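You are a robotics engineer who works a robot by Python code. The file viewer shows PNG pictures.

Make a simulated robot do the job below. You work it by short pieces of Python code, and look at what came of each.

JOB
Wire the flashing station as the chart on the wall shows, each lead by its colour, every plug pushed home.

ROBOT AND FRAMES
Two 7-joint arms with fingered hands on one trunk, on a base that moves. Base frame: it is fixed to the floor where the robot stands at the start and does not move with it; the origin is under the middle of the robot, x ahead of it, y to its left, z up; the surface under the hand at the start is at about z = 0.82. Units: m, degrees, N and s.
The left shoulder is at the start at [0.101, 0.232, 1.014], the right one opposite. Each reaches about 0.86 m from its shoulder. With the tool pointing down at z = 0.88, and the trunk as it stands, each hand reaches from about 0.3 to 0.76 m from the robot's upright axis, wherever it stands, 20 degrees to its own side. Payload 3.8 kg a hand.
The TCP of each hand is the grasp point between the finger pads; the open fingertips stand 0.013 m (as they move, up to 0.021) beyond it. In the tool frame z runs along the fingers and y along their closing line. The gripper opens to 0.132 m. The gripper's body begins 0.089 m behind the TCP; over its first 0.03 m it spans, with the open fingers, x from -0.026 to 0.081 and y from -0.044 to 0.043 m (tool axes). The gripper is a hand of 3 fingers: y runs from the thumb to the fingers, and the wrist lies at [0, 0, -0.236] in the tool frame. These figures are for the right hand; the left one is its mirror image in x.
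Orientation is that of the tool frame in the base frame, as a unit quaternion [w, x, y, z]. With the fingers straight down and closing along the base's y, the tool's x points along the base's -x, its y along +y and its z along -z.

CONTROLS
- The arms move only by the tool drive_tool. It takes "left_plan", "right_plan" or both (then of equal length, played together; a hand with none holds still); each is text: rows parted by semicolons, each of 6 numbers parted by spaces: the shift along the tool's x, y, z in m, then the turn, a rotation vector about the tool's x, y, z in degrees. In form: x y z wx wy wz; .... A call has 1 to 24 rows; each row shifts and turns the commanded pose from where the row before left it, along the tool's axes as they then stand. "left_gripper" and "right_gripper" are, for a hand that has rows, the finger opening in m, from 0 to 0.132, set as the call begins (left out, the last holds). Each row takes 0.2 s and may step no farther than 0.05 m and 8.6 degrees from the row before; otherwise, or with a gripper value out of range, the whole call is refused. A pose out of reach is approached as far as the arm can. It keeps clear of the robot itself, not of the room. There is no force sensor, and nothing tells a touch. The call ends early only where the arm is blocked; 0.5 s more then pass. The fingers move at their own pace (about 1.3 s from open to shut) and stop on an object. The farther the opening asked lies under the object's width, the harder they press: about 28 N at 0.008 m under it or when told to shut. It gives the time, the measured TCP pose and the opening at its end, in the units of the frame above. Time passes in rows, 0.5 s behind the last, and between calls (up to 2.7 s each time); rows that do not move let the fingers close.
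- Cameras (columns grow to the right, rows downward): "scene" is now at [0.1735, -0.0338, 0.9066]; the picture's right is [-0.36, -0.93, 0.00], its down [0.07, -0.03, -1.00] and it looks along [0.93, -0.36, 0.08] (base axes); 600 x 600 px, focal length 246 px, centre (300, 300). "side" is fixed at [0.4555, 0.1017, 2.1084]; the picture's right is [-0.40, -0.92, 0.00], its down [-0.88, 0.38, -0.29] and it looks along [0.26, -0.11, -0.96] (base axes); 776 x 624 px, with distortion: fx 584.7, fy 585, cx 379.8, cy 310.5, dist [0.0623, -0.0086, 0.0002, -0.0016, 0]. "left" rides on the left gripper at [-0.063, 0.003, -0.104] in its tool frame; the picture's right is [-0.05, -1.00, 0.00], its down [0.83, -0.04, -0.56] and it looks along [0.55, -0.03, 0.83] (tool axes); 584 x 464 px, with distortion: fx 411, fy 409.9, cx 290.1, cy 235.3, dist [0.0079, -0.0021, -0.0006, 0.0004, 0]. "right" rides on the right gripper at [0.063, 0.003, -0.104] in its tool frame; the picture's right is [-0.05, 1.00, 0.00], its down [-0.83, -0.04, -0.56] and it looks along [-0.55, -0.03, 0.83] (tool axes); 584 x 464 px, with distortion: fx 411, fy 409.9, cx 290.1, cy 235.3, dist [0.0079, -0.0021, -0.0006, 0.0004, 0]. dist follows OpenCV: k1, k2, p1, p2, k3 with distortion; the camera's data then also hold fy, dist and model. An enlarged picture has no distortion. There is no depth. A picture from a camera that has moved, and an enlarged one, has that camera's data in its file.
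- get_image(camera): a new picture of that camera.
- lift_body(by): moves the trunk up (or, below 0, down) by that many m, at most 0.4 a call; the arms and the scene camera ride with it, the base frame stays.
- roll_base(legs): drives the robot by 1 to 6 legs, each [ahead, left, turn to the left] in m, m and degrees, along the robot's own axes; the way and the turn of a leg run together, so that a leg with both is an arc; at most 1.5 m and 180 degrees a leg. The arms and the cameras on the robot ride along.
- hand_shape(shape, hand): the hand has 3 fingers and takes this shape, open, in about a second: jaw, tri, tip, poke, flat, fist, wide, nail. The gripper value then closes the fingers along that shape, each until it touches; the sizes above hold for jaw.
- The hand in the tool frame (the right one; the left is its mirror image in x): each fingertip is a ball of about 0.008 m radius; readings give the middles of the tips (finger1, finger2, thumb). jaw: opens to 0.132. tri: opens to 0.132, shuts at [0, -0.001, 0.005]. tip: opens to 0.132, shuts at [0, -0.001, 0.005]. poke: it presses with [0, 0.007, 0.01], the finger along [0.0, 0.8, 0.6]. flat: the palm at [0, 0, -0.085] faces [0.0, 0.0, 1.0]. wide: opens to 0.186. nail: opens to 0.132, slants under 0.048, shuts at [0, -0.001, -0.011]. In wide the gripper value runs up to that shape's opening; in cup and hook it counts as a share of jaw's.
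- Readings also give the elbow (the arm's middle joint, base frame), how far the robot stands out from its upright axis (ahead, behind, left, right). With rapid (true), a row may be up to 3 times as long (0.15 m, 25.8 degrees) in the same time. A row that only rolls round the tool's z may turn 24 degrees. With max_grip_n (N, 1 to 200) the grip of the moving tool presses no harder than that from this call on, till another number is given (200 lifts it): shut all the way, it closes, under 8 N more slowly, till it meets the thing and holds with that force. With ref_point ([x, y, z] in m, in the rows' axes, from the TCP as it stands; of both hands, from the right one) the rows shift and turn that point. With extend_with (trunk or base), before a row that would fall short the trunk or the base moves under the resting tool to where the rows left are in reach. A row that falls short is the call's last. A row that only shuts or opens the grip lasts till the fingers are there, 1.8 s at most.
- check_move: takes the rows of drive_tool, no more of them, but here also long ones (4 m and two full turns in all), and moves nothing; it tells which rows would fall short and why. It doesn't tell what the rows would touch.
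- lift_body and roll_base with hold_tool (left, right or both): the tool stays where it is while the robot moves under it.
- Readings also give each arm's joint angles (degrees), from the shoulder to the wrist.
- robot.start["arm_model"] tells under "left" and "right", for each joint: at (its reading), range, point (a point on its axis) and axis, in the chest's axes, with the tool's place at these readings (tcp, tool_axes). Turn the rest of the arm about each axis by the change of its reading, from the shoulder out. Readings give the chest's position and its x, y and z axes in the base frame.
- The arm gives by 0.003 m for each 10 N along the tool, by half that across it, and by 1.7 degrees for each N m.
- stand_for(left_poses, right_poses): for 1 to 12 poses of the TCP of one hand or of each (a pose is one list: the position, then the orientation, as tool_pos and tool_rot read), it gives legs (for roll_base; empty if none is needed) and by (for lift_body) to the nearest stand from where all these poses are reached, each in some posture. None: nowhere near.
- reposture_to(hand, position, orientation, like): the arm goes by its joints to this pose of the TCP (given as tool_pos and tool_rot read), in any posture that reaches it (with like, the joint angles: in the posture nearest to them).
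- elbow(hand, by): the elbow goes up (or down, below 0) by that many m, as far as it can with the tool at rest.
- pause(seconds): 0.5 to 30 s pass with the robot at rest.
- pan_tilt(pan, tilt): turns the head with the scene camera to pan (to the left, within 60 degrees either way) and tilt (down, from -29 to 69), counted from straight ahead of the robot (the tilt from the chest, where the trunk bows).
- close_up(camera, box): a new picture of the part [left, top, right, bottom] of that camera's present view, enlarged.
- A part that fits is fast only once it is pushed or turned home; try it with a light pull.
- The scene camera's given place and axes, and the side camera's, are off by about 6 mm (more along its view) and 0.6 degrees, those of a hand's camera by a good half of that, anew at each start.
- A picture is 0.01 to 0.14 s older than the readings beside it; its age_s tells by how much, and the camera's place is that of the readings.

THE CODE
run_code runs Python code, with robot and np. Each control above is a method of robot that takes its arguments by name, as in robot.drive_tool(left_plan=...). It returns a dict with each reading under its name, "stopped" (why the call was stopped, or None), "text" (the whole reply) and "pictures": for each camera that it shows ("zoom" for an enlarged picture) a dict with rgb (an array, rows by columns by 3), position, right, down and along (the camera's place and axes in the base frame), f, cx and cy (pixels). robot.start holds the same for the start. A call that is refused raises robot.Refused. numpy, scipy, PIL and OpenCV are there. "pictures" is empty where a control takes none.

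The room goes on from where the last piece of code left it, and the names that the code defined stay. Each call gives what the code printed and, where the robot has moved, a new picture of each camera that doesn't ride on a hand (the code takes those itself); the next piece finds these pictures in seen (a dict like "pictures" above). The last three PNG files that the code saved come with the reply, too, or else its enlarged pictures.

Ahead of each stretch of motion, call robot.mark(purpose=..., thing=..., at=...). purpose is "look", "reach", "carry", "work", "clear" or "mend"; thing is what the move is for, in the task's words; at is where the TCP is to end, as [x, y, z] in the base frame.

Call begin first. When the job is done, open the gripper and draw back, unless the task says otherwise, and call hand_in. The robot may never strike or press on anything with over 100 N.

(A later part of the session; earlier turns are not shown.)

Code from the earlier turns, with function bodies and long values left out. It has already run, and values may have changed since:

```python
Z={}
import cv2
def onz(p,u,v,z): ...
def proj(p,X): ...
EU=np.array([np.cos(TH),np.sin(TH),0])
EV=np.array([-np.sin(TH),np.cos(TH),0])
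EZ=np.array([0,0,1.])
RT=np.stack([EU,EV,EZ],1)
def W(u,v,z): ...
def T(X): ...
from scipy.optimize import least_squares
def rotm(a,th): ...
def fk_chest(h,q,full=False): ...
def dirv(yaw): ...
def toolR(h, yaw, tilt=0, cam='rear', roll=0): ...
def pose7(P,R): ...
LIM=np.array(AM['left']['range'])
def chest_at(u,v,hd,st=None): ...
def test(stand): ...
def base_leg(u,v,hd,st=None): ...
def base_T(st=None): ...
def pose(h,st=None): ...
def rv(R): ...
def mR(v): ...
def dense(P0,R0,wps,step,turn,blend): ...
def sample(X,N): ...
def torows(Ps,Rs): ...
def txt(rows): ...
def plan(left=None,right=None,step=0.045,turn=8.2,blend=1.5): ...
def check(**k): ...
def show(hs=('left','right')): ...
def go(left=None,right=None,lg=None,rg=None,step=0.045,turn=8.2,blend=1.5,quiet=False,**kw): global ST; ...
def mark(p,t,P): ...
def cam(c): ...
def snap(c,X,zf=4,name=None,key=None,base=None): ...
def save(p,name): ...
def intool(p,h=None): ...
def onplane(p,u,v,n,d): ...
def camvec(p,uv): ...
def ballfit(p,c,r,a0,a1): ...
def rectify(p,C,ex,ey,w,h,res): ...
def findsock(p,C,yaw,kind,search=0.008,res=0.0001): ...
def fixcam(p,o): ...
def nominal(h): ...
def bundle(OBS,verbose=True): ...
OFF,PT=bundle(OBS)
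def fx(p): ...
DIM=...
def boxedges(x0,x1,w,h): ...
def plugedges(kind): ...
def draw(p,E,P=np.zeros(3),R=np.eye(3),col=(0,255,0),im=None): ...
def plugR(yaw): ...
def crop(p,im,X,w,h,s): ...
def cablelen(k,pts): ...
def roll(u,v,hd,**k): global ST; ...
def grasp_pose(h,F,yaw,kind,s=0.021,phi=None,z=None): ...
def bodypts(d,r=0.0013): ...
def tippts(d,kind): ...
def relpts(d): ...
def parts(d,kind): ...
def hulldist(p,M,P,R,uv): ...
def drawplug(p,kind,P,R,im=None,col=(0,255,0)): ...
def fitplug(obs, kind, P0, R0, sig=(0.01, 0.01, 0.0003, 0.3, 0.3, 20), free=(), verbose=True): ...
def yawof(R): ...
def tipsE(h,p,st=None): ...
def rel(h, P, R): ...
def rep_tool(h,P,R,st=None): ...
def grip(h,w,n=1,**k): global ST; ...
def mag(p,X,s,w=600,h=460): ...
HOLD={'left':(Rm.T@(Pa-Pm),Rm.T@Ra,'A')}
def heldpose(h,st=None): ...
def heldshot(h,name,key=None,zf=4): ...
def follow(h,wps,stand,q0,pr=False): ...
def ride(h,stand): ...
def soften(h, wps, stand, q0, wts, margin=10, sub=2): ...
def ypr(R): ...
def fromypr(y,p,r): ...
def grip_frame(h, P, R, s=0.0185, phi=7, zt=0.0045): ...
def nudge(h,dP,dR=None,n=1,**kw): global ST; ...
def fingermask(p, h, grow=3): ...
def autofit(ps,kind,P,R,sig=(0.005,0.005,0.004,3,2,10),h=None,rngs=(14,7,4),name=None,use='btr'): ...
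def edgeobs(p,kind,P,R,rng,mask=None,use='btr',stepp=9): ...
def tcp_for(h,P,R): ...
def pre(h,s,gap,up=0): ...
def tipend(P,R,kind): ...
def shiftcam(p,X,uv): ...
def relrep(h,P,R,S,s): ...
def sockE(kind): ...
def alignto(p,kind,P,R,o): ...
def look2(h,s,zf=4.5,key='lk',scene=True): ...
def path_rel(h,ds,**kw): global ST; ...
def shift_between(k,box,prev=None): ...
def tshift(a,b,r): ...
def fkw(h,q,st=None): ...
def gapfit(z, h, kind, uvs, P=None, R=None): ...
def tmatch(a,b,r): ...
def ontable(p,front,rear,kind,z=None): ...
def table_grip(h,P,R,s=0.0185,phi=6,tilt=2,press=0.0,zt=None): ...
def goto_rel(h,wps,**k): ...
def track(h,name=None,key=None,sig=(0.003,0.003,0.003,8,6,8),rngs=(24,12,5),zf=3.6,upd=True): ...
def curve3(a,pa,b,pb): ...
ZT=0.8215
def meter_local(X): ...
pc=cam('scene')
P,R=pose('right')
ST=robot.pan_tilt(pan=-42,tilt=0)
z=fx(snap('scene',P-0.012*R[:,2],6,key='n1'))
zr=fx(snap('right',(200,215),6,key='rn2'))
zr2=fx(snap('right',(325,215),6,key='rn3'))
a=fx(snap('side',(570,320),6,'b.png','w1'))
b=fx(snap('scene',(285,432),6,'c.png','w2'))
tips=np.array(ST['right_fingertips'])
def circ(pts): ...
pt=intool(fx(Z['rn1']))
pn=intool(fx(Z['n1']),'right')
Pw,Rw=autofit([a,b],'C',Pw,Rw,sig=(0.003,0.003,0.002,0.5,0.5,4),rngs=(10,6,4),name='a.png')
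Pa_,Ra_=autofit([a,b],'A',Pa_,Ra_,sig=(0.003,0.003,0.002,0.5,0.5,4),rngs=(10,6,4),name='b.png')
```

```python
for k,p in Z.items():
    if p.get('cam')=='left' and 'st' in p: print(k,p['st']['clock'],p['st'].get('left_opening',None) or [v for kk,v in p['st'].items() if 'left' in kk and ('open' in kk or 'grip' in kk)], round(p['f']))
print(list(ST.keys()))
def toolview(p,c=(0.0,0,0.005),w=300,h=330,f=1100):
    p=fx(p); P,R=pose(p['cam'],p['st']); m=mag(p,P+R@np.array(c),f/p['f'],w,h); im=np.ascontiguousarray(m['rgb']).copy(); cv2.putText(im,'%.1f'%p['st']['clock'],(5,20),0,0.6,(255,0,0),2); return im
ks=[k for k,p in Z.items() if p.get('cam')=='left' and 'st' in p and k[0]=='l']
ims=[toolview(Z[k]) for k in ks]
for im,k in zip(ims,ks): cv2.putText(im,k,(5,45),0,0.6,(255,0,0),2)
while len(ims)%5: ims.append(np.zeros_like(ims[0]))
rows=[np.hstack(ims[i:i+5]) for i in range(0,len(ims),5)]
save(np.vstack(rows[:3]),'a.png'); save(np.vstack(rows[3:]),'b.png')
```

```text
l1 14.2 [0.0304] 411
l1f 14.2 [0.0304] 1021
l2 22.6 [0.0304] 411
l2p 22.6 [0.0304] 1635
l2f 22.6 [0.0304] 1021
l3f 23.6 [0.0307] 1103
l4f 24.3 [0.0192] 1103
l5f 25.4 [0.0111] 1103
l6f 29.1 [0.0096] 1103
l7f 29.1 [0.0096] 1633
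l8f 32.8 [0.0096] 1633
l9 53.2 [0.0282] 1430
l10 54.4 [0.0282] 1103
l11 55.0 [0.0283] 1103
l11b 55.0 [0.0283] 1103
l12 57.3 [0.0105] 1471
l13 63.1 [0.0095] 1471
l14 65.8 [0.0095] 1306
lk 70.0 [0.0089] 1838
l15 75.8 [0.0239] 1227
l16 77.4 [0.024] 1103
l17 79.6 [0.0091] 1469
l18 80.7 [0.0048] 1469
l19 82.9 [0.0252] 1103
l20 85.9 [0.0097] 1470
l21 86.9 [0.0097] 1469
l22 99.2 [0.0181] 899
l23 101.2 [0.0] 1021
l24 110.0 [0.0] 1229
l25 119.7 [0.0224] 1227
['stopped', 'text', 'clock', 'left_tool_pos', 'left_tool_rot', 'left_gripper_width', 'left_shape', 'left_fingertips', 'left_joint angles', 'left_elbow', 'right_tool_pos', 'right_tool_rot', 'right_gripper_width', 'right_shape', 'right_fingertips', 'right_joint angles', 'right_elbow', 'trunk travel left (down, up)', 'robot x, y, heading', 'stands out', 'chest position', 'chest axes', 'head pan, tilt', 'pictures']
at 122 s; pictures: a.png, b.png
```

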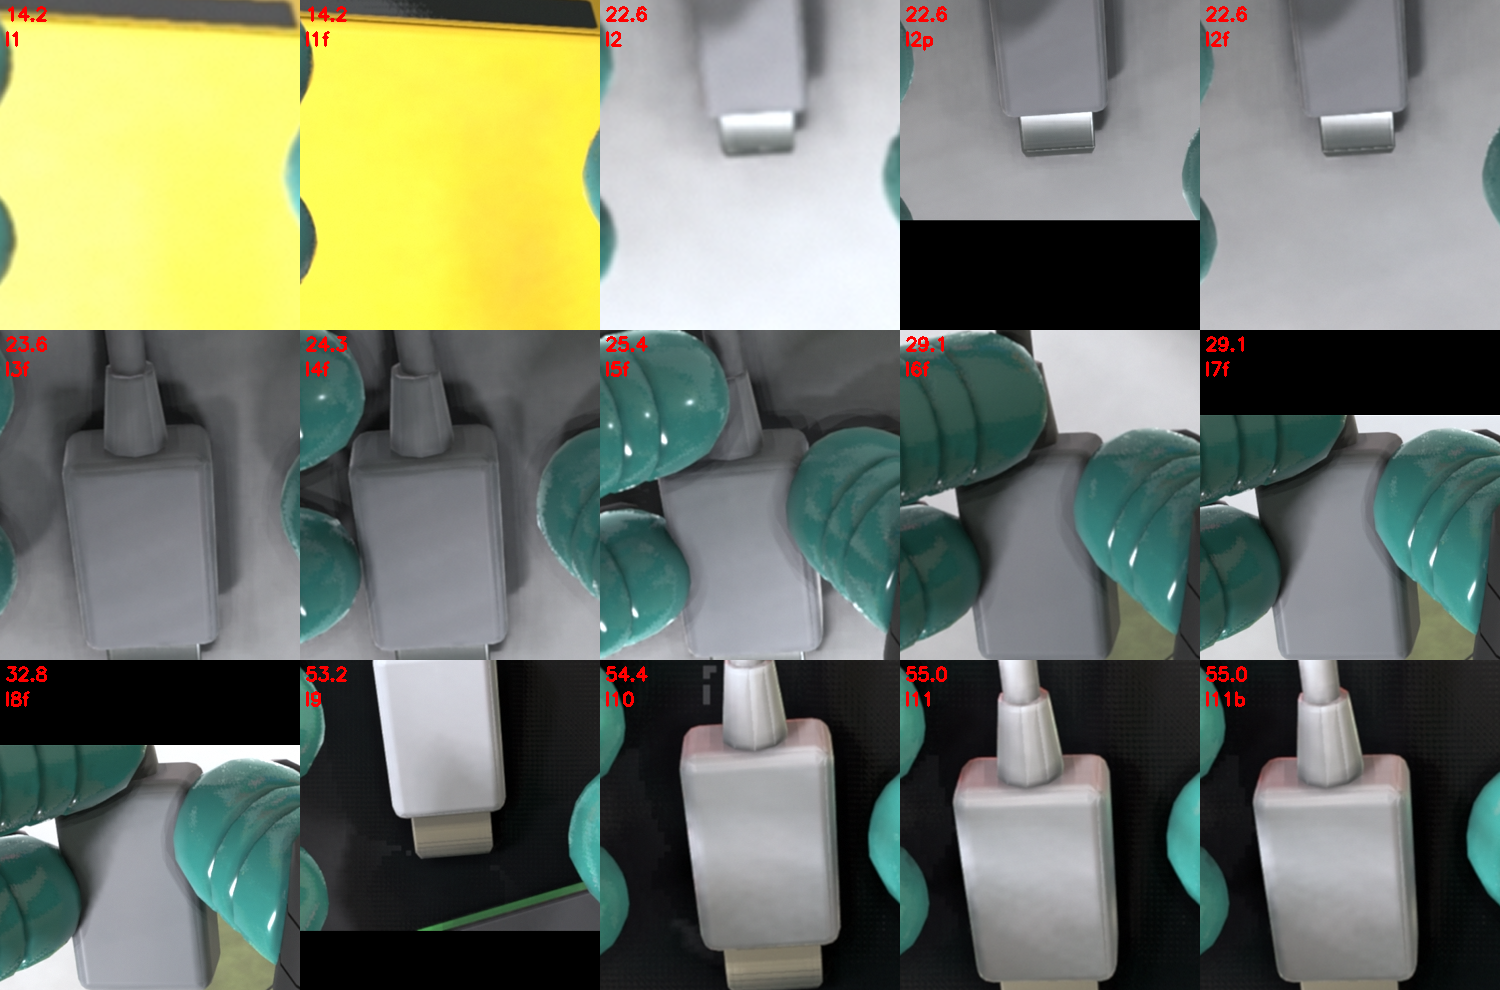

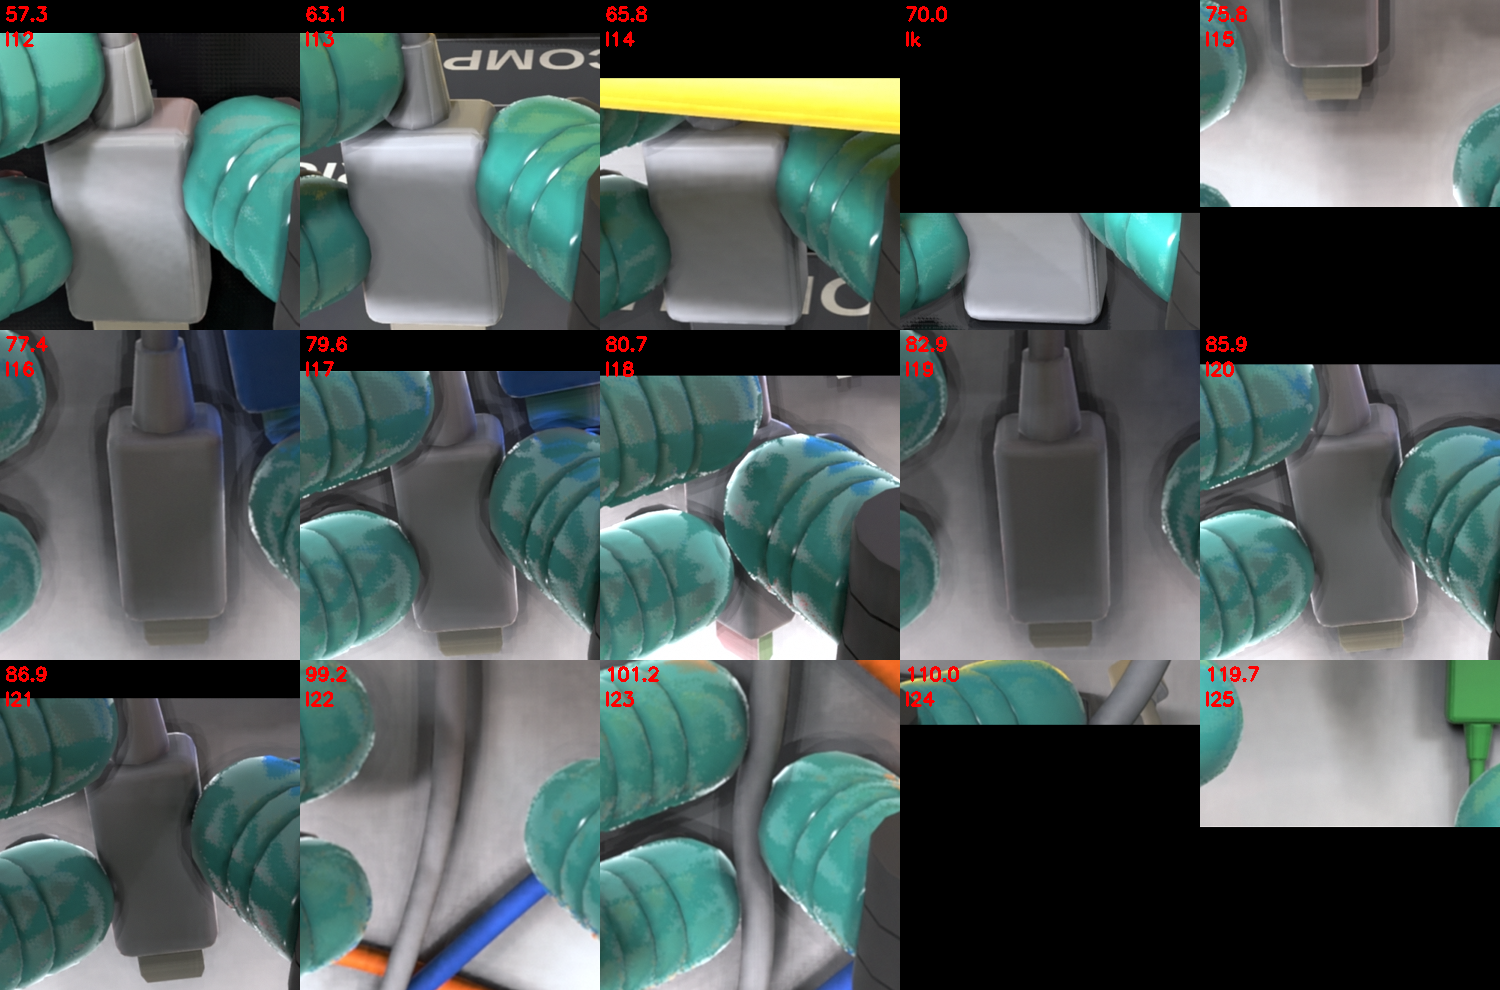

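```python
print(ST['stands out'], LIM.T, base_T())
def nail_grip(h,P,R,kind,s=0.018,phi=11,tilt=5,dz=0.0):
    # TCP pose for the nail pinch on a plug (front face P, axes R)
    sg=1 if h=='right' else -1
    Rh=R@rotm([0,1,0],np.radians(-tilt))@rotm(EZ,np.radians(sg*phi))@np.diag([-sg,sg,-1.])
    return P-s*R[:,0]+(DIM[kind]['H']/2-0.005+dz)*R[:,2],Rh
def nailsE(h,st=None):
    st=st or ST; P,R=pose(h,st); E=[]
    for c,r,d in zip(st[h+'_fingertips'],(0.0048,0.0048,0.005),(0.008,0.008,0.009)):
        for dd in (d,d+0.002):
            pts=[P+R@(np.array(c)+[r*np.cos(t),r*np.sin(t),dd]) for t in np.linspace(0,2*np.pi,25)]; E+=list(zip(pts[:-1],pts[1:]))
    return E
Pg,Rg=nail_grip('right',Pa_,plugR(69.8),'A'); print(T(Pg),(RT.T@Rg).round(2))
Ps_,Rs_=nail_grip('right',PT['cright'],plugR(-4.2),'A')
```

```text
[0.478, 0.28, 0.695, 0.612] [[ -66.  -23. -147.    2. -164. -115. -172.]
 [ 170.  147.  147.  144.  164.  115.  172.]] [0.2603 0.1149 4.    ]
[ 0.7225 -0.1268  0.8257] [[-0.16 -0.99  0.03]
 [-0.98  0.16  0.08]
 [-0.09 -0.02 -1.  ]]
at 122 s; pictures: none, as the robot has not moved
```

```python
def bestik(h,P,R,stand,q0=None):
    ch=chest_at(*stand); cp,cR=ch; Pc=cR.T@(P-cp); Rc=cR.T@R; q0=np.array(q0 if q0 is not None else ST[h+'_joint angles'],float)
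    def res(x):
        p,r,pts,_=fk_chest(h,x,True); m=np.minimum(x-LIM[:,0],LIM[:,1]-x); ez=(cp+cR@pts[3])[2]
        return np.r_[(p-Pc)*1000,np.degrees(rv(r@Rc.T))*2,0.002*(x-q0),0.03*np.maximum(0,20-m),20*max(0,1.06-ez)]
    f=least_squares(res,np.clip(q0,LIM[:,0]+1.1,LIM[:,1]-1.1),bounds=(LIM[:,0]+1,LIM[:,1]-1),max_nfev=80); q=f.x
    m=np.minimum(q-LIM[:,0],LIM[:,1]-q)
    return q,np.linalg.norm(f.fun[:3]),np.linalg.norm(f.fun[3:6])/2,m.min(),m.argmin()+1
def rep(h,P,R,stand,q0=None,tag=''):
    q,e,a,m,j=bestik(h,P,R,stand,q0); print(tag,h,np.round(stand,2),q.round(),'err %.1f mm %.1f deg margin %.0f j%d'%(e,a,m,j)); return q
q=rep('right',Pg,Rg,base_T(),tag='pick')
for st in [(0.26,0.115,30),(0.26,0.115,45),(0.28,0.13,45),(0.28,0.13,55),(0.30,0.12,40),(0.30,0.12,50)]:
    rep('right',Ps_+0.01*EU,Rs_,st,tag='sock'); rep('right',Pg,Rg,st,q,tag='   pick')
```

```text
pick right [0.26 0.11 4.  ] [  92.   86.  -77.  119.   91.  -70. -112.] err 0.0 mm 0.0 deg margin 25 j4
sock right [ 0.26  0.12 30.  ] [120.   2. -87.  20.  98. -85. -24.] err 0.0 mm 0.0 deg margin 18 j4
   pick right [ 0.26  0.12 30.  ] [  86.  129.  -93.  136.   94.  -50. -117.] err 0.0 mm 0.0 deg margin 8 j4
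sock right [ 0.26  0.12 45.  ] [113.  37. -84.  64.  93. -84.  -0.] err 0.0 mm 0.0 deg margin 31 j6
   pick right [ 0.26  0.12 45.  ] [  46.  146.  -90.  137.  123.  -20. -146.] err 4.1 mm 1.7 deg margin 1 j2
sock right [ 0.28  0.13 45.  ] [113.  40. -84.  73.  92. -84.   5.] err 0.0 mm 0.0 deg margin 31 j6
   pick right [ 0.28  0.13 45.  ] [  37.  146.  -90.  137.  145.  -16. -171.] err 9.9 mm 3.5 deg margin 1 j2
sock right [ 0.28  0.13 55.  ] [108.  56. -82.  87.  91. -84.  12.] err 0.0 mm 0.0 deg margin 31 j6
   pick right [ 0.28  0.13 55.  ] [  1. 146. -93. 138.  73.  31. -99.] err 0.0 mm 0.0 deg margin 1 j2
sock right [ 0.3   0.12 40.  ] [116.  29. -85.  64.  93. -84.   3.] err 0.0 mm 0.0 deg margin 31 j6
   pick right [ 0.3   0.12 40.  ] [  53.  146.  -90.  143.  104.  -25. -130.] err 3.2 mm 1.8 deg margin 1 j2
sock right [ 0.3   0.12 50.  ] [111.  45. -83.  80.  91. -85.  12.] err 0.0 mm 0.0 deg margin 30 j6
   pick right [ 0.3   0.12 50.  ] [  32.  146.  -96.  142.  144.   -6. -171.] err 20.0 mm 4.7 deg margin 1 j2
at 122 s; pictures: none, as the robot has not moved
```

```python
Lw=[(W(0.585,0.63,1.04),toolR('left',45,0)),(W(0.565,0.575,1.05),toolR('left',30,12))]
Rw_=[(Pg+[0,0,0.09]-0.05*EV,toolR('right',68,3)),(Pg+[0,0,0.022],Rg)]
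r=check(left=Lw,right=Rw_)
if 'every row is in reach' in r['text']:
    mark('reach','white lead, large plug',Pg)
    go(left=Lw,right=Rw_,step=0.04)
    z=fx(snap('right',Pa_-0.013*Ra_[:,0],3.2,key='w3')); P1,R1=autofit(z,'A',Pa_,plugR(69.8),h='right',sig=(0.005,0.005,0.0015,1,1,5),rngs=(24,12,5),name='a.png'); print(T(P1),ypr(R1))
    zs=fx(snap('scene',Pg+[0,0,0.018],6,key='w4')); zs=mag(zs,Pg+[0,0,0.018],1.6,700,560); save(draw(zs,tipsE('right',zs)+nailsE('right'),im=drawplug(zs,'A',P1,R1)),'b.png')
```

```text
N 12 every row is in reach
left fingertips at the last pose, as now bent (base frame): [[0.745, 0.264, 1.043], [0.769, 0.266, 1.048], [0.753, 0.305, 1.048]]
right fingertips at the last pose, as now bent (base frame): [[0.58, -0.418, 0.856], [0.594, -0.398, 0.859], [0.618, -0.429, 0.859]]
rows 13 clock 124.9
left [0.5664 0.5734 1.0523] err [ 1.4 -1.6  2.3] mm 0.3 deg w 0.0224 q [102.7, 129.2, -58.0, 127.6, -68.3, 91.0, 144.3] elb [0.247 0.649 1.229] tips [[-0.0118, 0.021, 0.006], [0.0113, 0.0193, 0.0067], [0.0002, -0.0212, 0.0045]]
right [ 0.721  -0.1248  0.8472] err [-1.5  2.1 -0.5] mm 0.1 deg w 0.0205 q [94.5, 87.3, -75.9, 119.9, 93.3, -72.4, -112.5] elb [ 0.539 -0.377  1.147] tips [[0.0124, 0.0187, -0.0105], [-0.0115, 0.0176, -0.0116], [-0.0002, -0.0192, -0.0116]]
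auto dx [-0.62  0.17  2.25] [ 0.1  0.2 -0.4] sd [0.29 0.07 0.37] [0.7 0.5 0.2] n 125 in 96
[ 0.7284 -0.1105  0.8279] [69.3787  0.1754  0.0717]
at 125 s; pictures: scene, side, a.png, b.png
```

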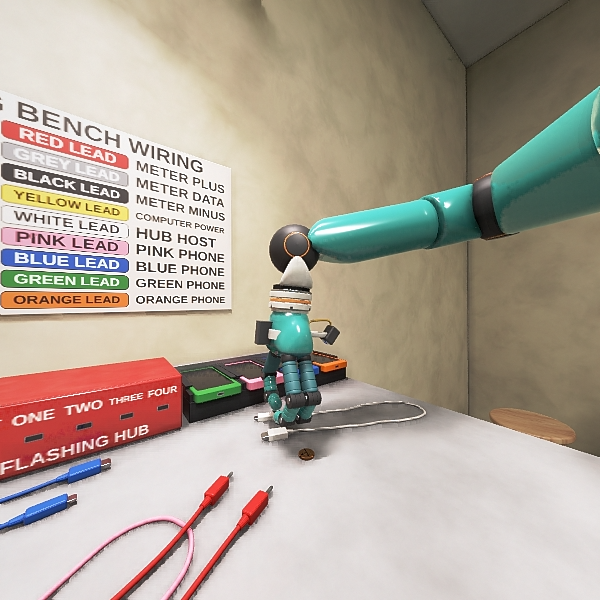

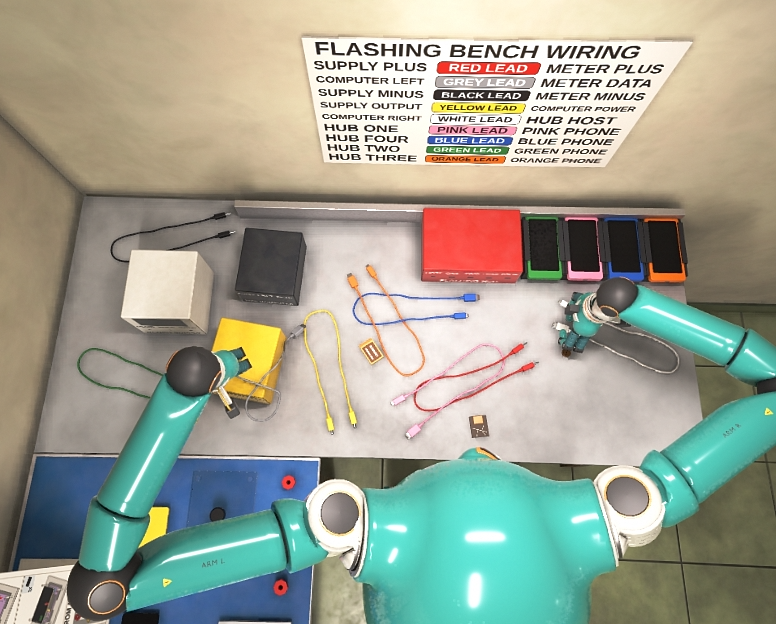

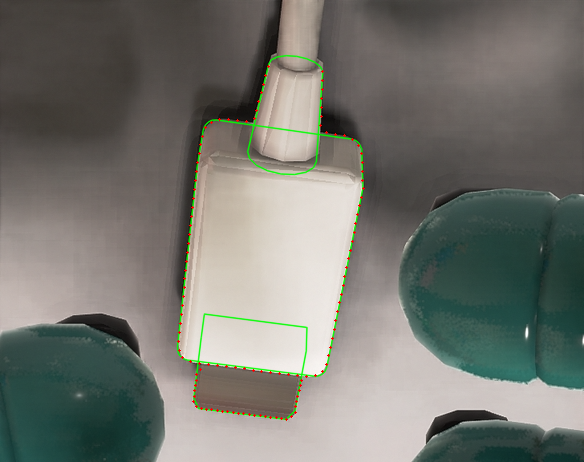

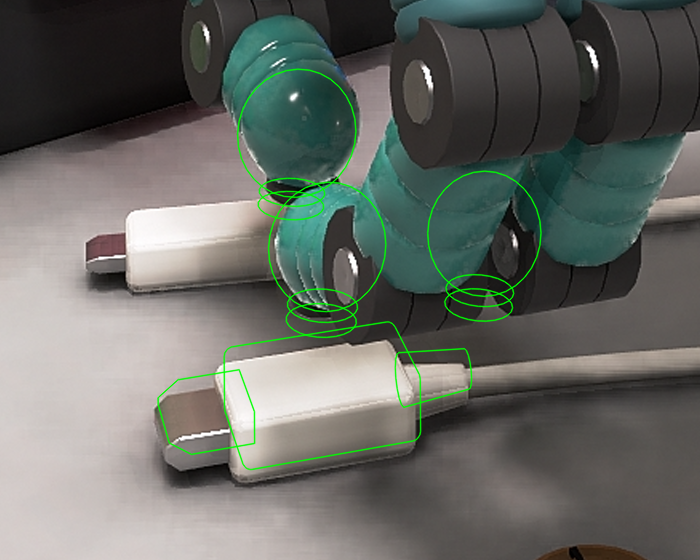

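```python
p=fx(Z['n1']); P,R=pose('right',p['st']); m=mag(p,P-0.012*R[:,2],3.0,760,460); save(draw(m,tipsE('right',m,p['st'])+nailsE('right',p['st'])),'a.png')
m2=mag(fx(Z['w4']),Pg+[0,0,0.026],3.2,760,640); save(m2,'b.png')
```

```text
at 125 s; pictures: a.png, b.png
```

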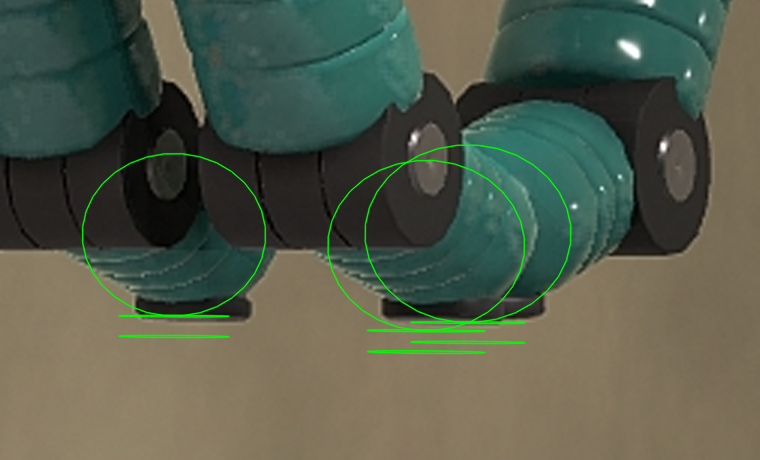

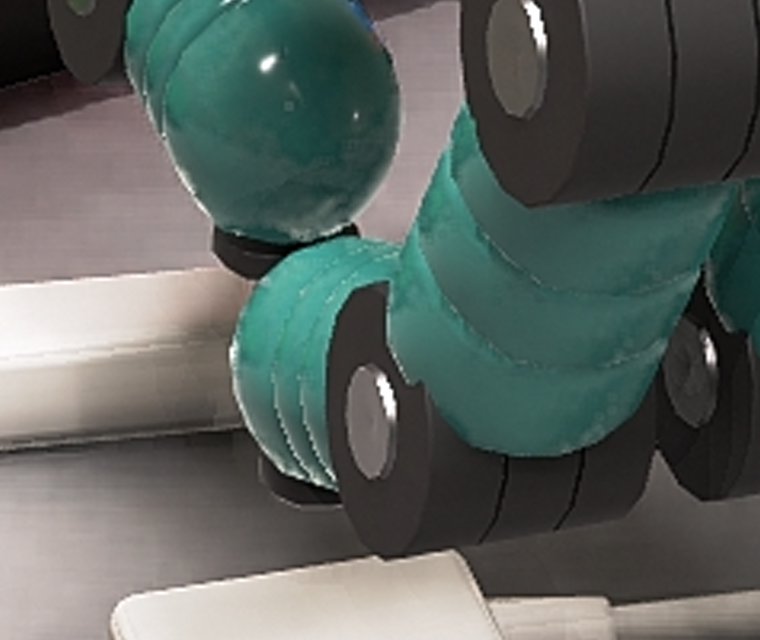

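```python
for k in ['l4f','l5f','l6f','l8f','l11','l12','l14','lk','l16','l17','l18','l19','l20','l21']:
    s=Z[k]['st']; print(k,s['clock'],T(np.array(s['left_tool_pos'])).round(4),(np.array(s['left_fingertips'])*1000).round(1).tolist())
print([(k,Z[k]['st']['clock']) for k in Z if Z[k].get('cam')=='scene' and 'st' in Z[k]])
ims=[]
for k in ['q4','q5','q6','q7']:
    p=fx(Z[k]); P,R=pose('left',p['st']); d=np.linalg.norm(P-p['position']); m=mag(p,P+0.0*R[:,2],9.0*d*1000/p['f'],700,480); ims.append(np.ascontiguousarray(m['rgb']))
save(np.vstack([np.hstack(ims[:2]),np.hstack(ims[2:])]),'a.png')
```

```text
l4f 24.3 [ 0.5651 -0.2281  0.8331] [[-12.5, 16.9, 6.0], [11.6, 16.6, 4.7], [-0.4, -18.5, 3.9]]
l5f 25.4 [ 0.5655 -0.2288  0.8341] [[-11.6, 10.0, 4.8], [12.9, 14.6, 4.4], [0.3, -13.0, 4.2]]
l6f 29.1 [ 0.7006 -0.2829  1.019 ] [[-12.8, 9.2, 4.0], [11.7, 14.9, 6.4], [0.7, -11.3, 4.0]]
l8f 32.8 [ 0.7005 -0.283   1.0187] [[-12.8, 9.2, 4.0], [11.7, 14.9, 6.4], [0.7, -11.3, 4.0]]
l11 55.0 [ 0.9374 -0.0785  0.8896] [[-11.7, 22.1, 5.1], [11.8, 22.0, 5.1], [0.2, -23.0, 4.4]]
l12 57.3 [ 0.9374 -0.0784  0.8894] [[-12.1, 13.2, 5.1], [12.3, 14.5, 5.2], [0.1, -12.0, 4.2]]
l14 65.8 [0.7325 0.5456 0.867 ] [[-12.1, 13.2, 5.1], [11.7, 15.6, 5.1], [-0.3, -10.3, 4.3]]
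lk 70.0 [0.749  0.5489 0.8669] [[-12.1, 13.2, 5.1], [11.7, 15.6, 5.1], [-0.3, -10.3, 4.3]]
l16 77.4 [0.7318 0.087  0.8336] [[-12.1, 20.3, 4.8], [12.0, 20.5, 4.7], [-0.3, -19.8, 4.8]]
l17 79.6 [0.7338 0.0872 0.8343] [[-11.7, 9.9, 4.8], [12.0, 11.0, 5.1], [0.0, -13.9, 4.7]]
l18 80.7 [0.734  0.0883 0.8527] [[-12.6, 6.9, 4.2], [12.1, 9.3, 4.9], [0.0, -5.9, 1.3]]
l19 82.9 [0.7227 0.093  0.8369] [[-11.6, 18.7, 5.0], [12.4, 20.2, 5.1], [-0.3, -22.1, 3.9]]
l20 85.9 [0.724  0.0874 0.8342] [[-12.0, 12.5, 4.9], [12.4, 11.3, 5.0], [0.2, -14.3, 4.5]]
l21 86.9 [0.7279 0.0898 0.8554] [[-12.0, 12.5, 4.9], [12.4, 11.3, 5.0], [0.2, -14.3, 4.5]]
[('sc1', 14.2), ('sc2', 14.2), ('sc3', 14.2), ('sc4', 22.6), ('sc5', 22.6), ('sc6', 23.6), ('sc7', 25.4), ('sc8', 29.1), ('g2', 47.5), ('g3', 53.2), ('g4', 54.4), ('g5', 57.3), ('g6', 65.8), ('lks', 70.0), ('q2', 72.4), ('q3', 72.4), ('q4', 77.4), ('q5', 80.7), ('q6', 82.9), ('q7', 86.9), ('q9', 91.2), ('q11', 91.2), ('q12', 112.9), ('q17', 119.7), ('n1', 121.7), ('w2', 121.7), ('w4', 124.9)]
at 125 s; pictures: a.png
```

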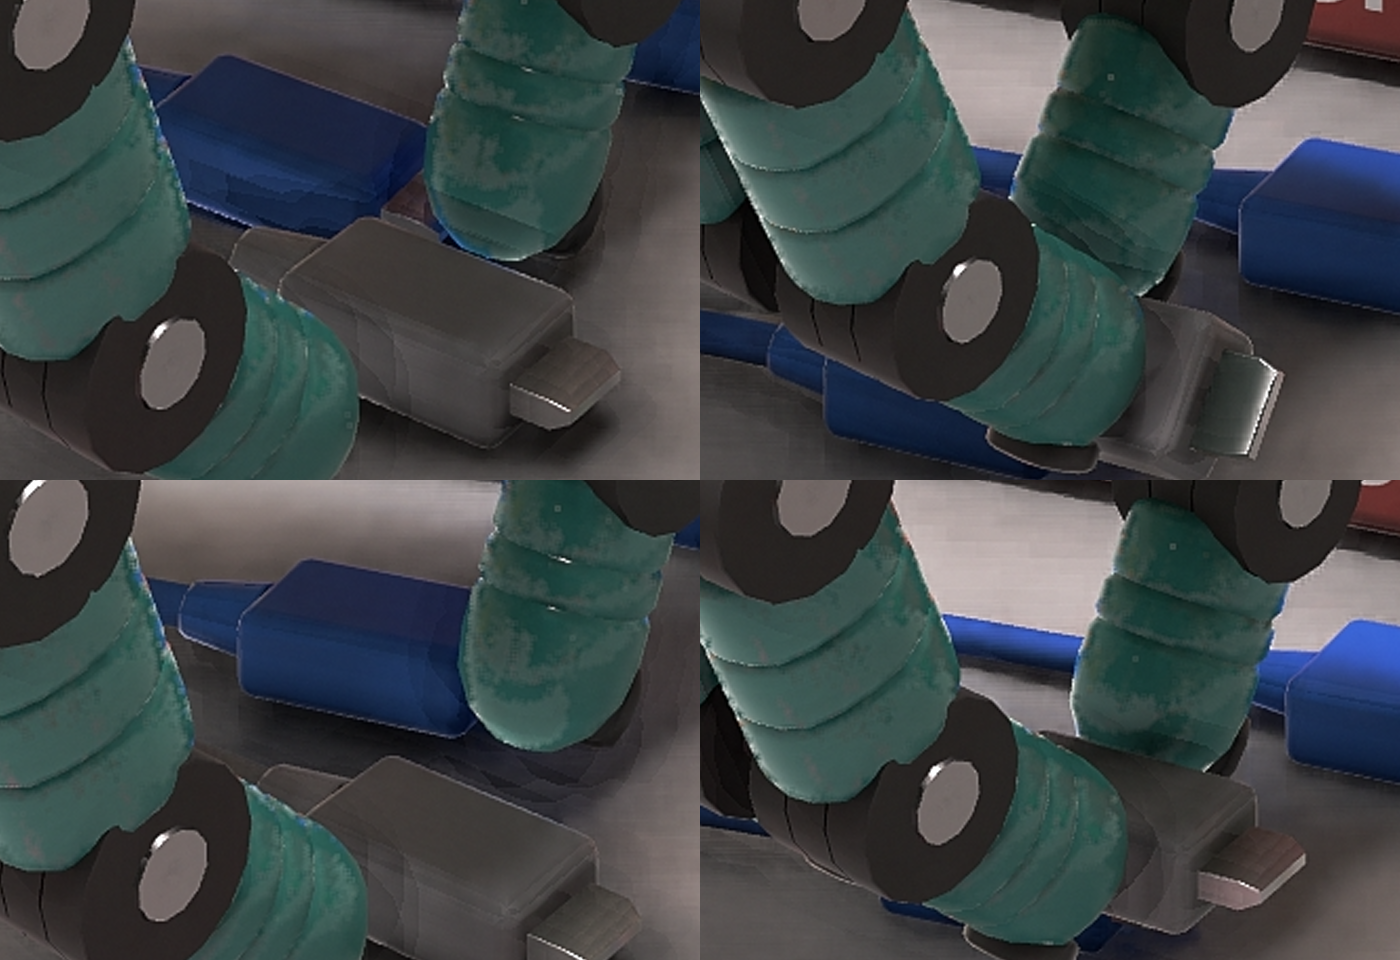

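```python
def nailsE(h,st=None):
    st=st or ST; P,R=pose(h,st); E=[]
    for c,r,d in zip(st[h+'_fingertips'],(0.0052,0.0052,0.0055),(0.006,0.006,0.007)):
        for dd in (d,d+0.002):
            pts=[P+R@(np.array(c)+[r*np.cos(t),r*np.sin(t),dd]) for t in np.linspace(0,2*np.pi,25)]; E+=list(zip(pts[:-1],pts[1:]))
    return E
def nail_low(h,P,R,zt,s=0.0183,phi=6,tilt=0,press=0.0012):
    sg=1 if h=='right' else -1; yaw=ypr(R)[0]; f=dirv(yaw)
    X=np.array(P)-s*f; X[2]=zt-0.003-press
    return X,toolR(h,yaw+sg*phi,tilt)
# plug position from the hand camera with the height fixed
P1,R1=autofit(fx(Z['w3']),'A',Pa_,plugR(69.6),h='right',sig=(0.005,0.005,0.0002,1,1,5),rngs=(24,12,5)); print(T(P1),ypr(R1))
Pg,Rg=nail_low('right',P1,R1,0.8207)
mark('reach','white lead, large plug',Pg)
goto_rel('right',[(Pg+[0,0,0.008],Rg,0.012),(Pg,Rg,0.004)],blend=0.5,rg=0.026)
z=fx(snap('right',(290,265),2.5,key='w5')); P2,R2=autofit(z,'A',P1,R1,h='right',sig=(0.004,0.004,0.002,1,1,5),rngs=(24,12,5),name='a.png'); rep_tool('right',P2,R2)
zs=fx(snap('scene',Pg+[0,0,0.012],6,key='w6')); zs=mag(zs,Pg+[0,0,0.014],2,700,500); save(zs,'b.png')
```

```text
auto dx [1.09 0.28 0.2 ] [0.2 0.2 0. ] sd [0.17 0.09 0.19] [0.8 0.5 0.2] n 122 in 87
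[ 0.7288 -0.1088  0.8259] [69.615   0.2107  0.1675]
rows 5 clock 126.0
right [ 0.7238 -0.1258  0.8173] err [-0.1  2.2  0.3] mm 0.1 deg w 0.025 q [93.3, 82.1, -78.1, 117.2, 89.0, -75.3, -104.5] elb [ 0.558 -0.364  1.129] tips [[0.0116, 0.0215, -0.011], [-0.0121, 0.0208, -0.0109], [0.0003, -0.0217, -0.013]]
auto dx [-0.68 -0.95  2.13] [-0.1 -0.1 -0.2] sd [0.29 0.07 0.33] [0.7 0.5 0.2] n 113 in 104
in hand: front face fwd/left/up mm [16.95 -1.47 10.7 ] yaw/pitch(down+)/roll [-6.1  0.1 -0.1]
at 126 s; pictures: scene, side, a.png, b.png
```

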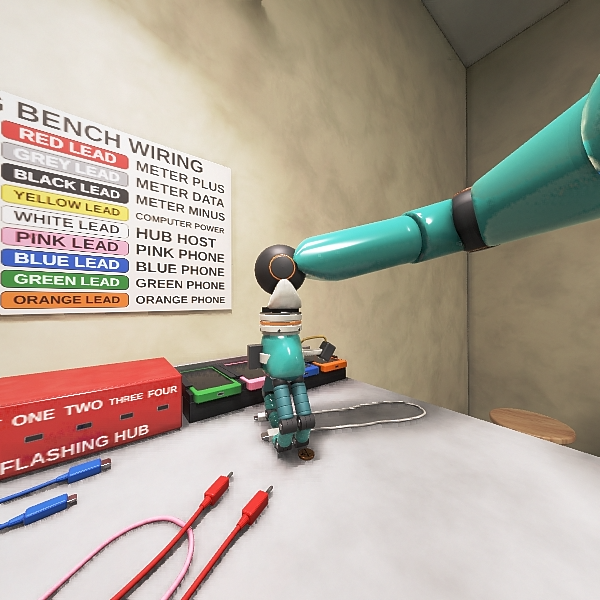

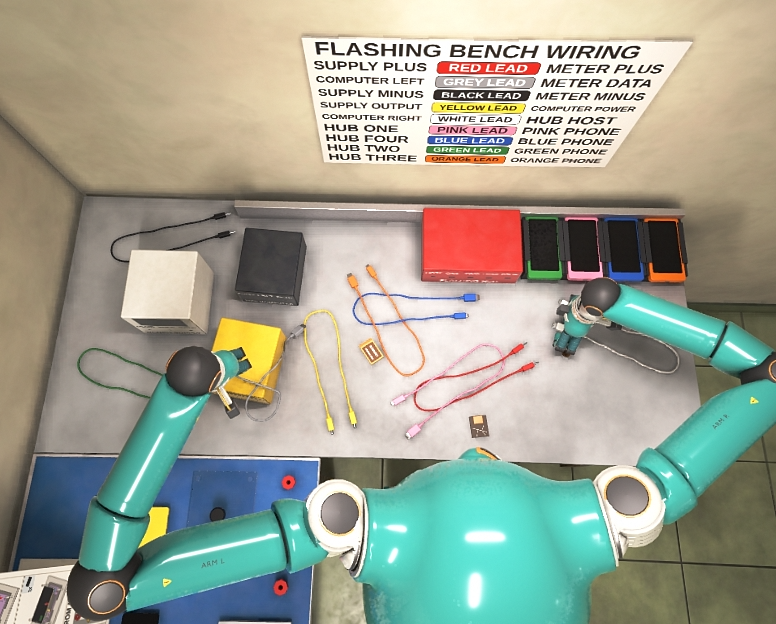

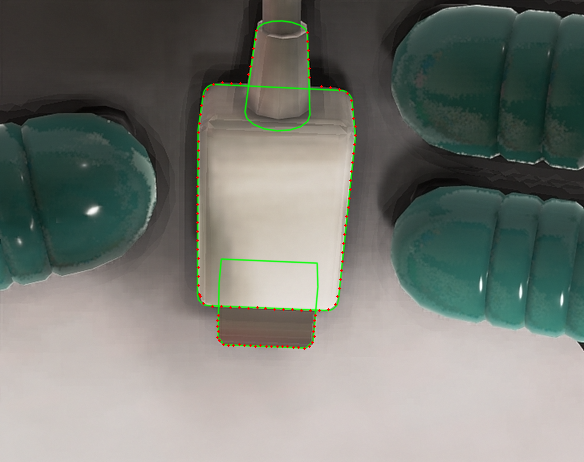

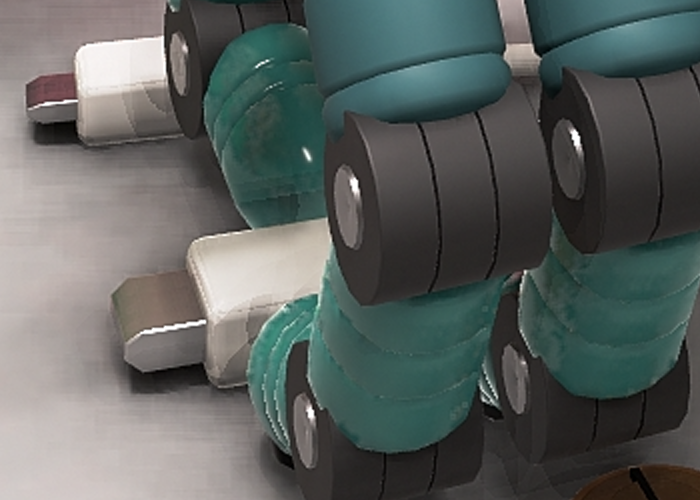

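```python
Pm,Rm=pose('right'); HOLD['right']=(Rm.T@(P2-Pm),Rm.T@R2,'A')
grip('right',0.0,n=3,max_grip_n=12); track('right','a.png','w7',zf=2.8)
mark('carry','white lead, large plug',PT['cright'])
path_rel('right',[np.array([0,0,0.006]),np.array([0,0,0.008]),np.array([0,0,0.008])]); show(('right',)); track('right','b.png','w8',zf=2.8)
P,R=heldpose('right'); zs=mag(fx(snap('scene',P,6,key='w9')),P-0.01*R[:,0],2,700,500); save(zs,'c.png')
```

```text
right [ 0.7234 -0.1258  0.8168] err [-0.6  2.2 -0.2] mm 0.2 deg w 0.0137 q [93.3, 82.1, -78.2, 117.3, 88.9, -75.2, -104.5] elb [ 0.558 -0.364  1.129] tips [[0.0114, 0.0142, -0.0112], [-0.0121, 0.0141, -0.0112], [0.0005, -0.0162, -0.0138]]
auto dx [ 0.42 -1.29  1.35] [-0.7  0.1 -4.8] sd [0.38 0.07 0.41] [0.9 0.5 0.2] n 89 in 76
in hand: front face fwd/left/up mm [17.23 -2.8  12.05] yaw/pitch(down+)/roll [-10.9   0.2  -0.7]
right [ 0.7229 -0.1264  0.8386] err [-1.1  1.6 -0.4] mm 0.1 deg w 0.0109 q [95.0, 83.5, -76.6, 118.0, 91.3, -77.5, -105.0] elb [ 0.554 -0.367  1.141] tips [[0.012, 0.0124, -0.0121], [-0.0122, 0.0138, -0.0113], [-0.0001, -0.0156, -0.0127]]
auto dx [ 0.15  0.4  -0.99] [0.5 1.1 1.1] sd [0.45 0.08 0.49] [1.  0.6 0.2] n 82 in 67
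in hand: front face fwd/left/up mm [17.45 -2.45 11.06] yaw/pitch(down+)/roll [-9.8  1.3 -0.2]
at 128 s; pictures: scene, side, a.png, b.png, c.png
```

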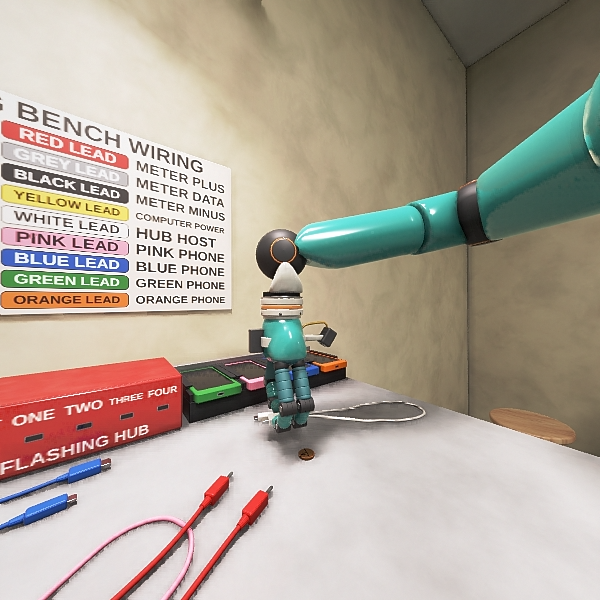

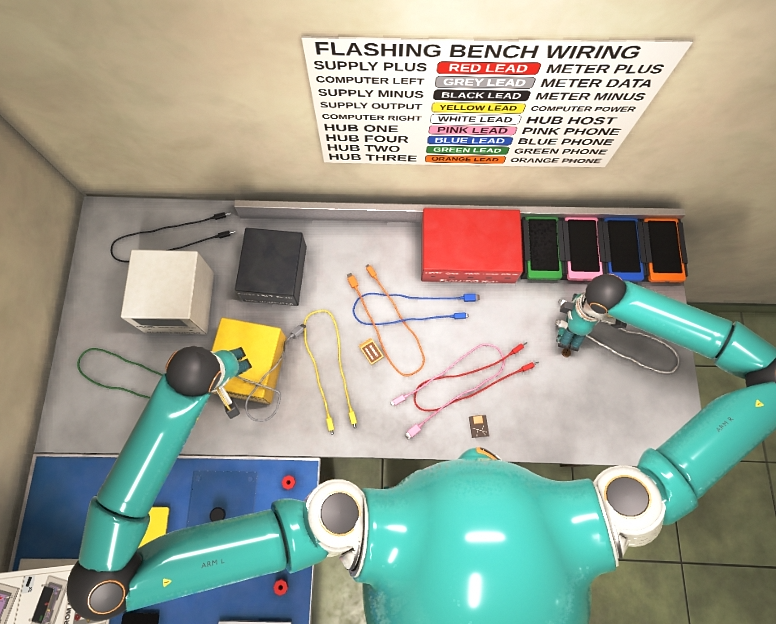

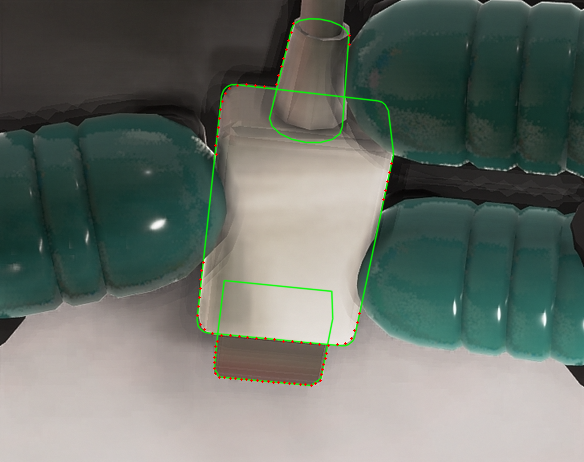

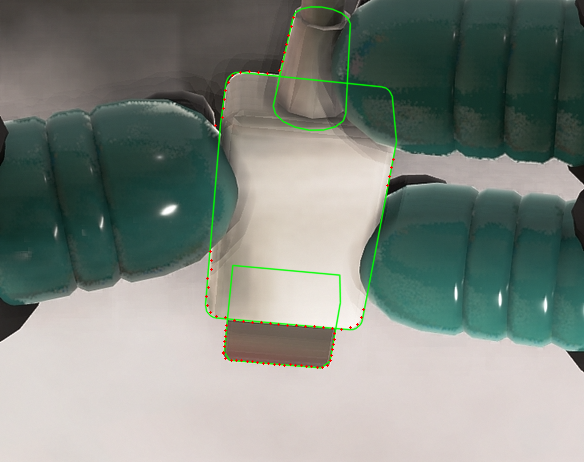

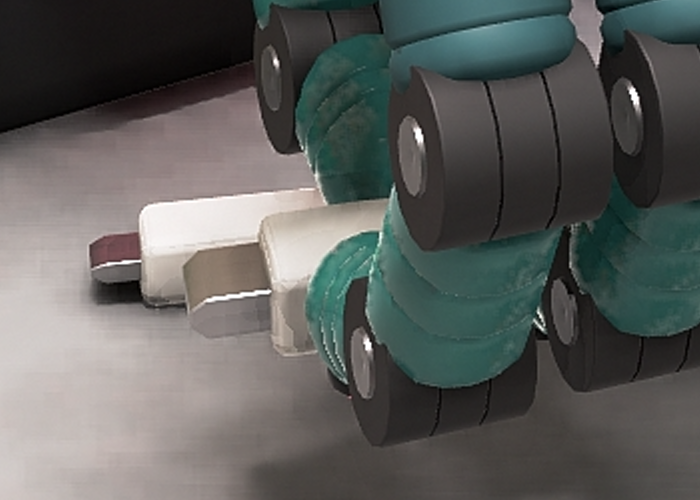

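```python
mark('carry','white lead, large plug',PT['cright'])
Rw_=[(W(0.73,-0.10,0.90),toolR('right',68)),(W(0.72,-0.035,0.945),toolR('right',15))]
r=check(right=Rw_)
if 'every row is in reach' in r['text']:
    go(right=Rw_,step=0.035,blend=2)
    z=track('right',None,'w10',zf=2.8)
    roll(0.265,0.12,36); show()
    z=track('right','a.png','w11',zf=2.8)
```

```text
N 10 every row is in reach
right fingertips at the last pose, as now bent (base frame): [[0.629, -0.319, 0.956], [0.653, -0.322, 0.955], [0.636, -0.348, 0.957]]
rows 11 clock 130.9
right [ 0.7199 -0.0331  0.9456] err [-0.1  1.9  0.6] mm 0.3 deg w 0.0106 q [112.0, 72.7, -74.2, 115.8, 102.7, -89.1, -32.7] elb [ 0.603 -0.308  1.181] tips [[0.012, 0.0124, -0.0121], [-0.0122, 0.0138, -0.0113], [-0.0001, -0.0156, -0.0127]]
auto dx [ 0.46  0.06 -0.34] [-0.4 -0.2  0.1] sd [0.42 0.07 0.45] [0.9 0.5 0.2] n 81 in 71
in hand: front face fwd/left/up mm [17.9  -2.47 10.71] yaw/pitch(down+)/roll [-9.7  1.1 -0.6]
base [ 0.263  0.118 36.4  ] None
left [0.2788 0.6717 1.0526]  w 0.0224 q [102.6, 129.2, -58.2, 127.5, -68.3, 90.9, 144.3] elb [-0.031  0.564  1.226] tips [[-0.0118, 0.021, 0.006], [0.0113, 0.0193, 0.0067], [0.0002, -0.0212, 0.0045]]
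right [0.7332 0.2406 0.9445]  w 0.0106 q [112.0, 72.6, -74.2, 115.8, 102.7, -89.1, -32.8] elb [ 0.782 -0.057  1.179] tips [[0.012, 0.0124, -0.0121], [-0.0122, 0.0138, -0.0113], [-0.0001, -0.0156, -0.0127]]
auto dx [-0.18 -0.01  0.31] [-0.   0.2 -0.1] sd [0.47 0.07 0.5 ] [0.9 0.6 0.2] n 81 in 64
in hand: front face fwd/left/up mm [17.73 -2.45 11.03] yaw/pitch(down+)/roll [-9.7  1.3 -0.6]
at 133 s; pictures: scene, side, a.png
```

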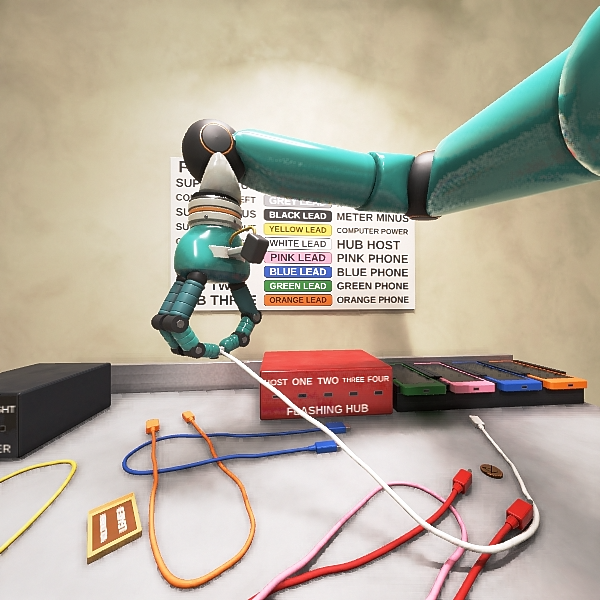

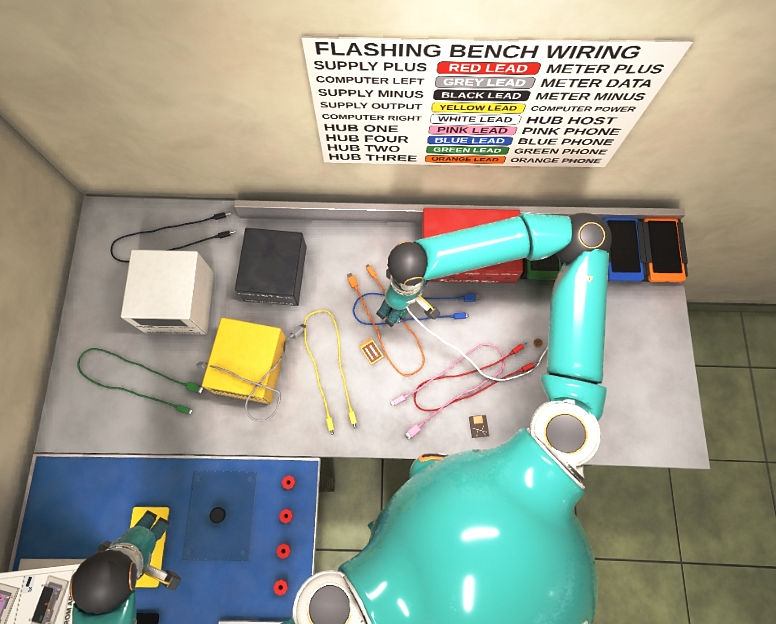

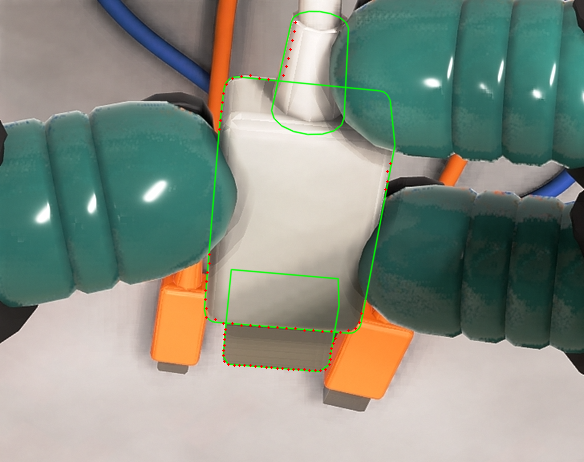

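```python
a=fx(snap('side',(515,350),5,'a.png','w12')); b=fx(snap('scene',(490,485),3.5,'b.png','w13'))
COIN0=onz(fx(Z['w1']),368,508,0.8245); print('coin was',T(COIN0))
print('coin now',T(onz(fx(cam('side')),538,343,0.8245)))
```

```text
coin was [ 0.6688 -0.1282  0.8245]
coin now [ 0.6885 -0.0668  0.8245]
at 133 s; pictures: a.png, b.png
```

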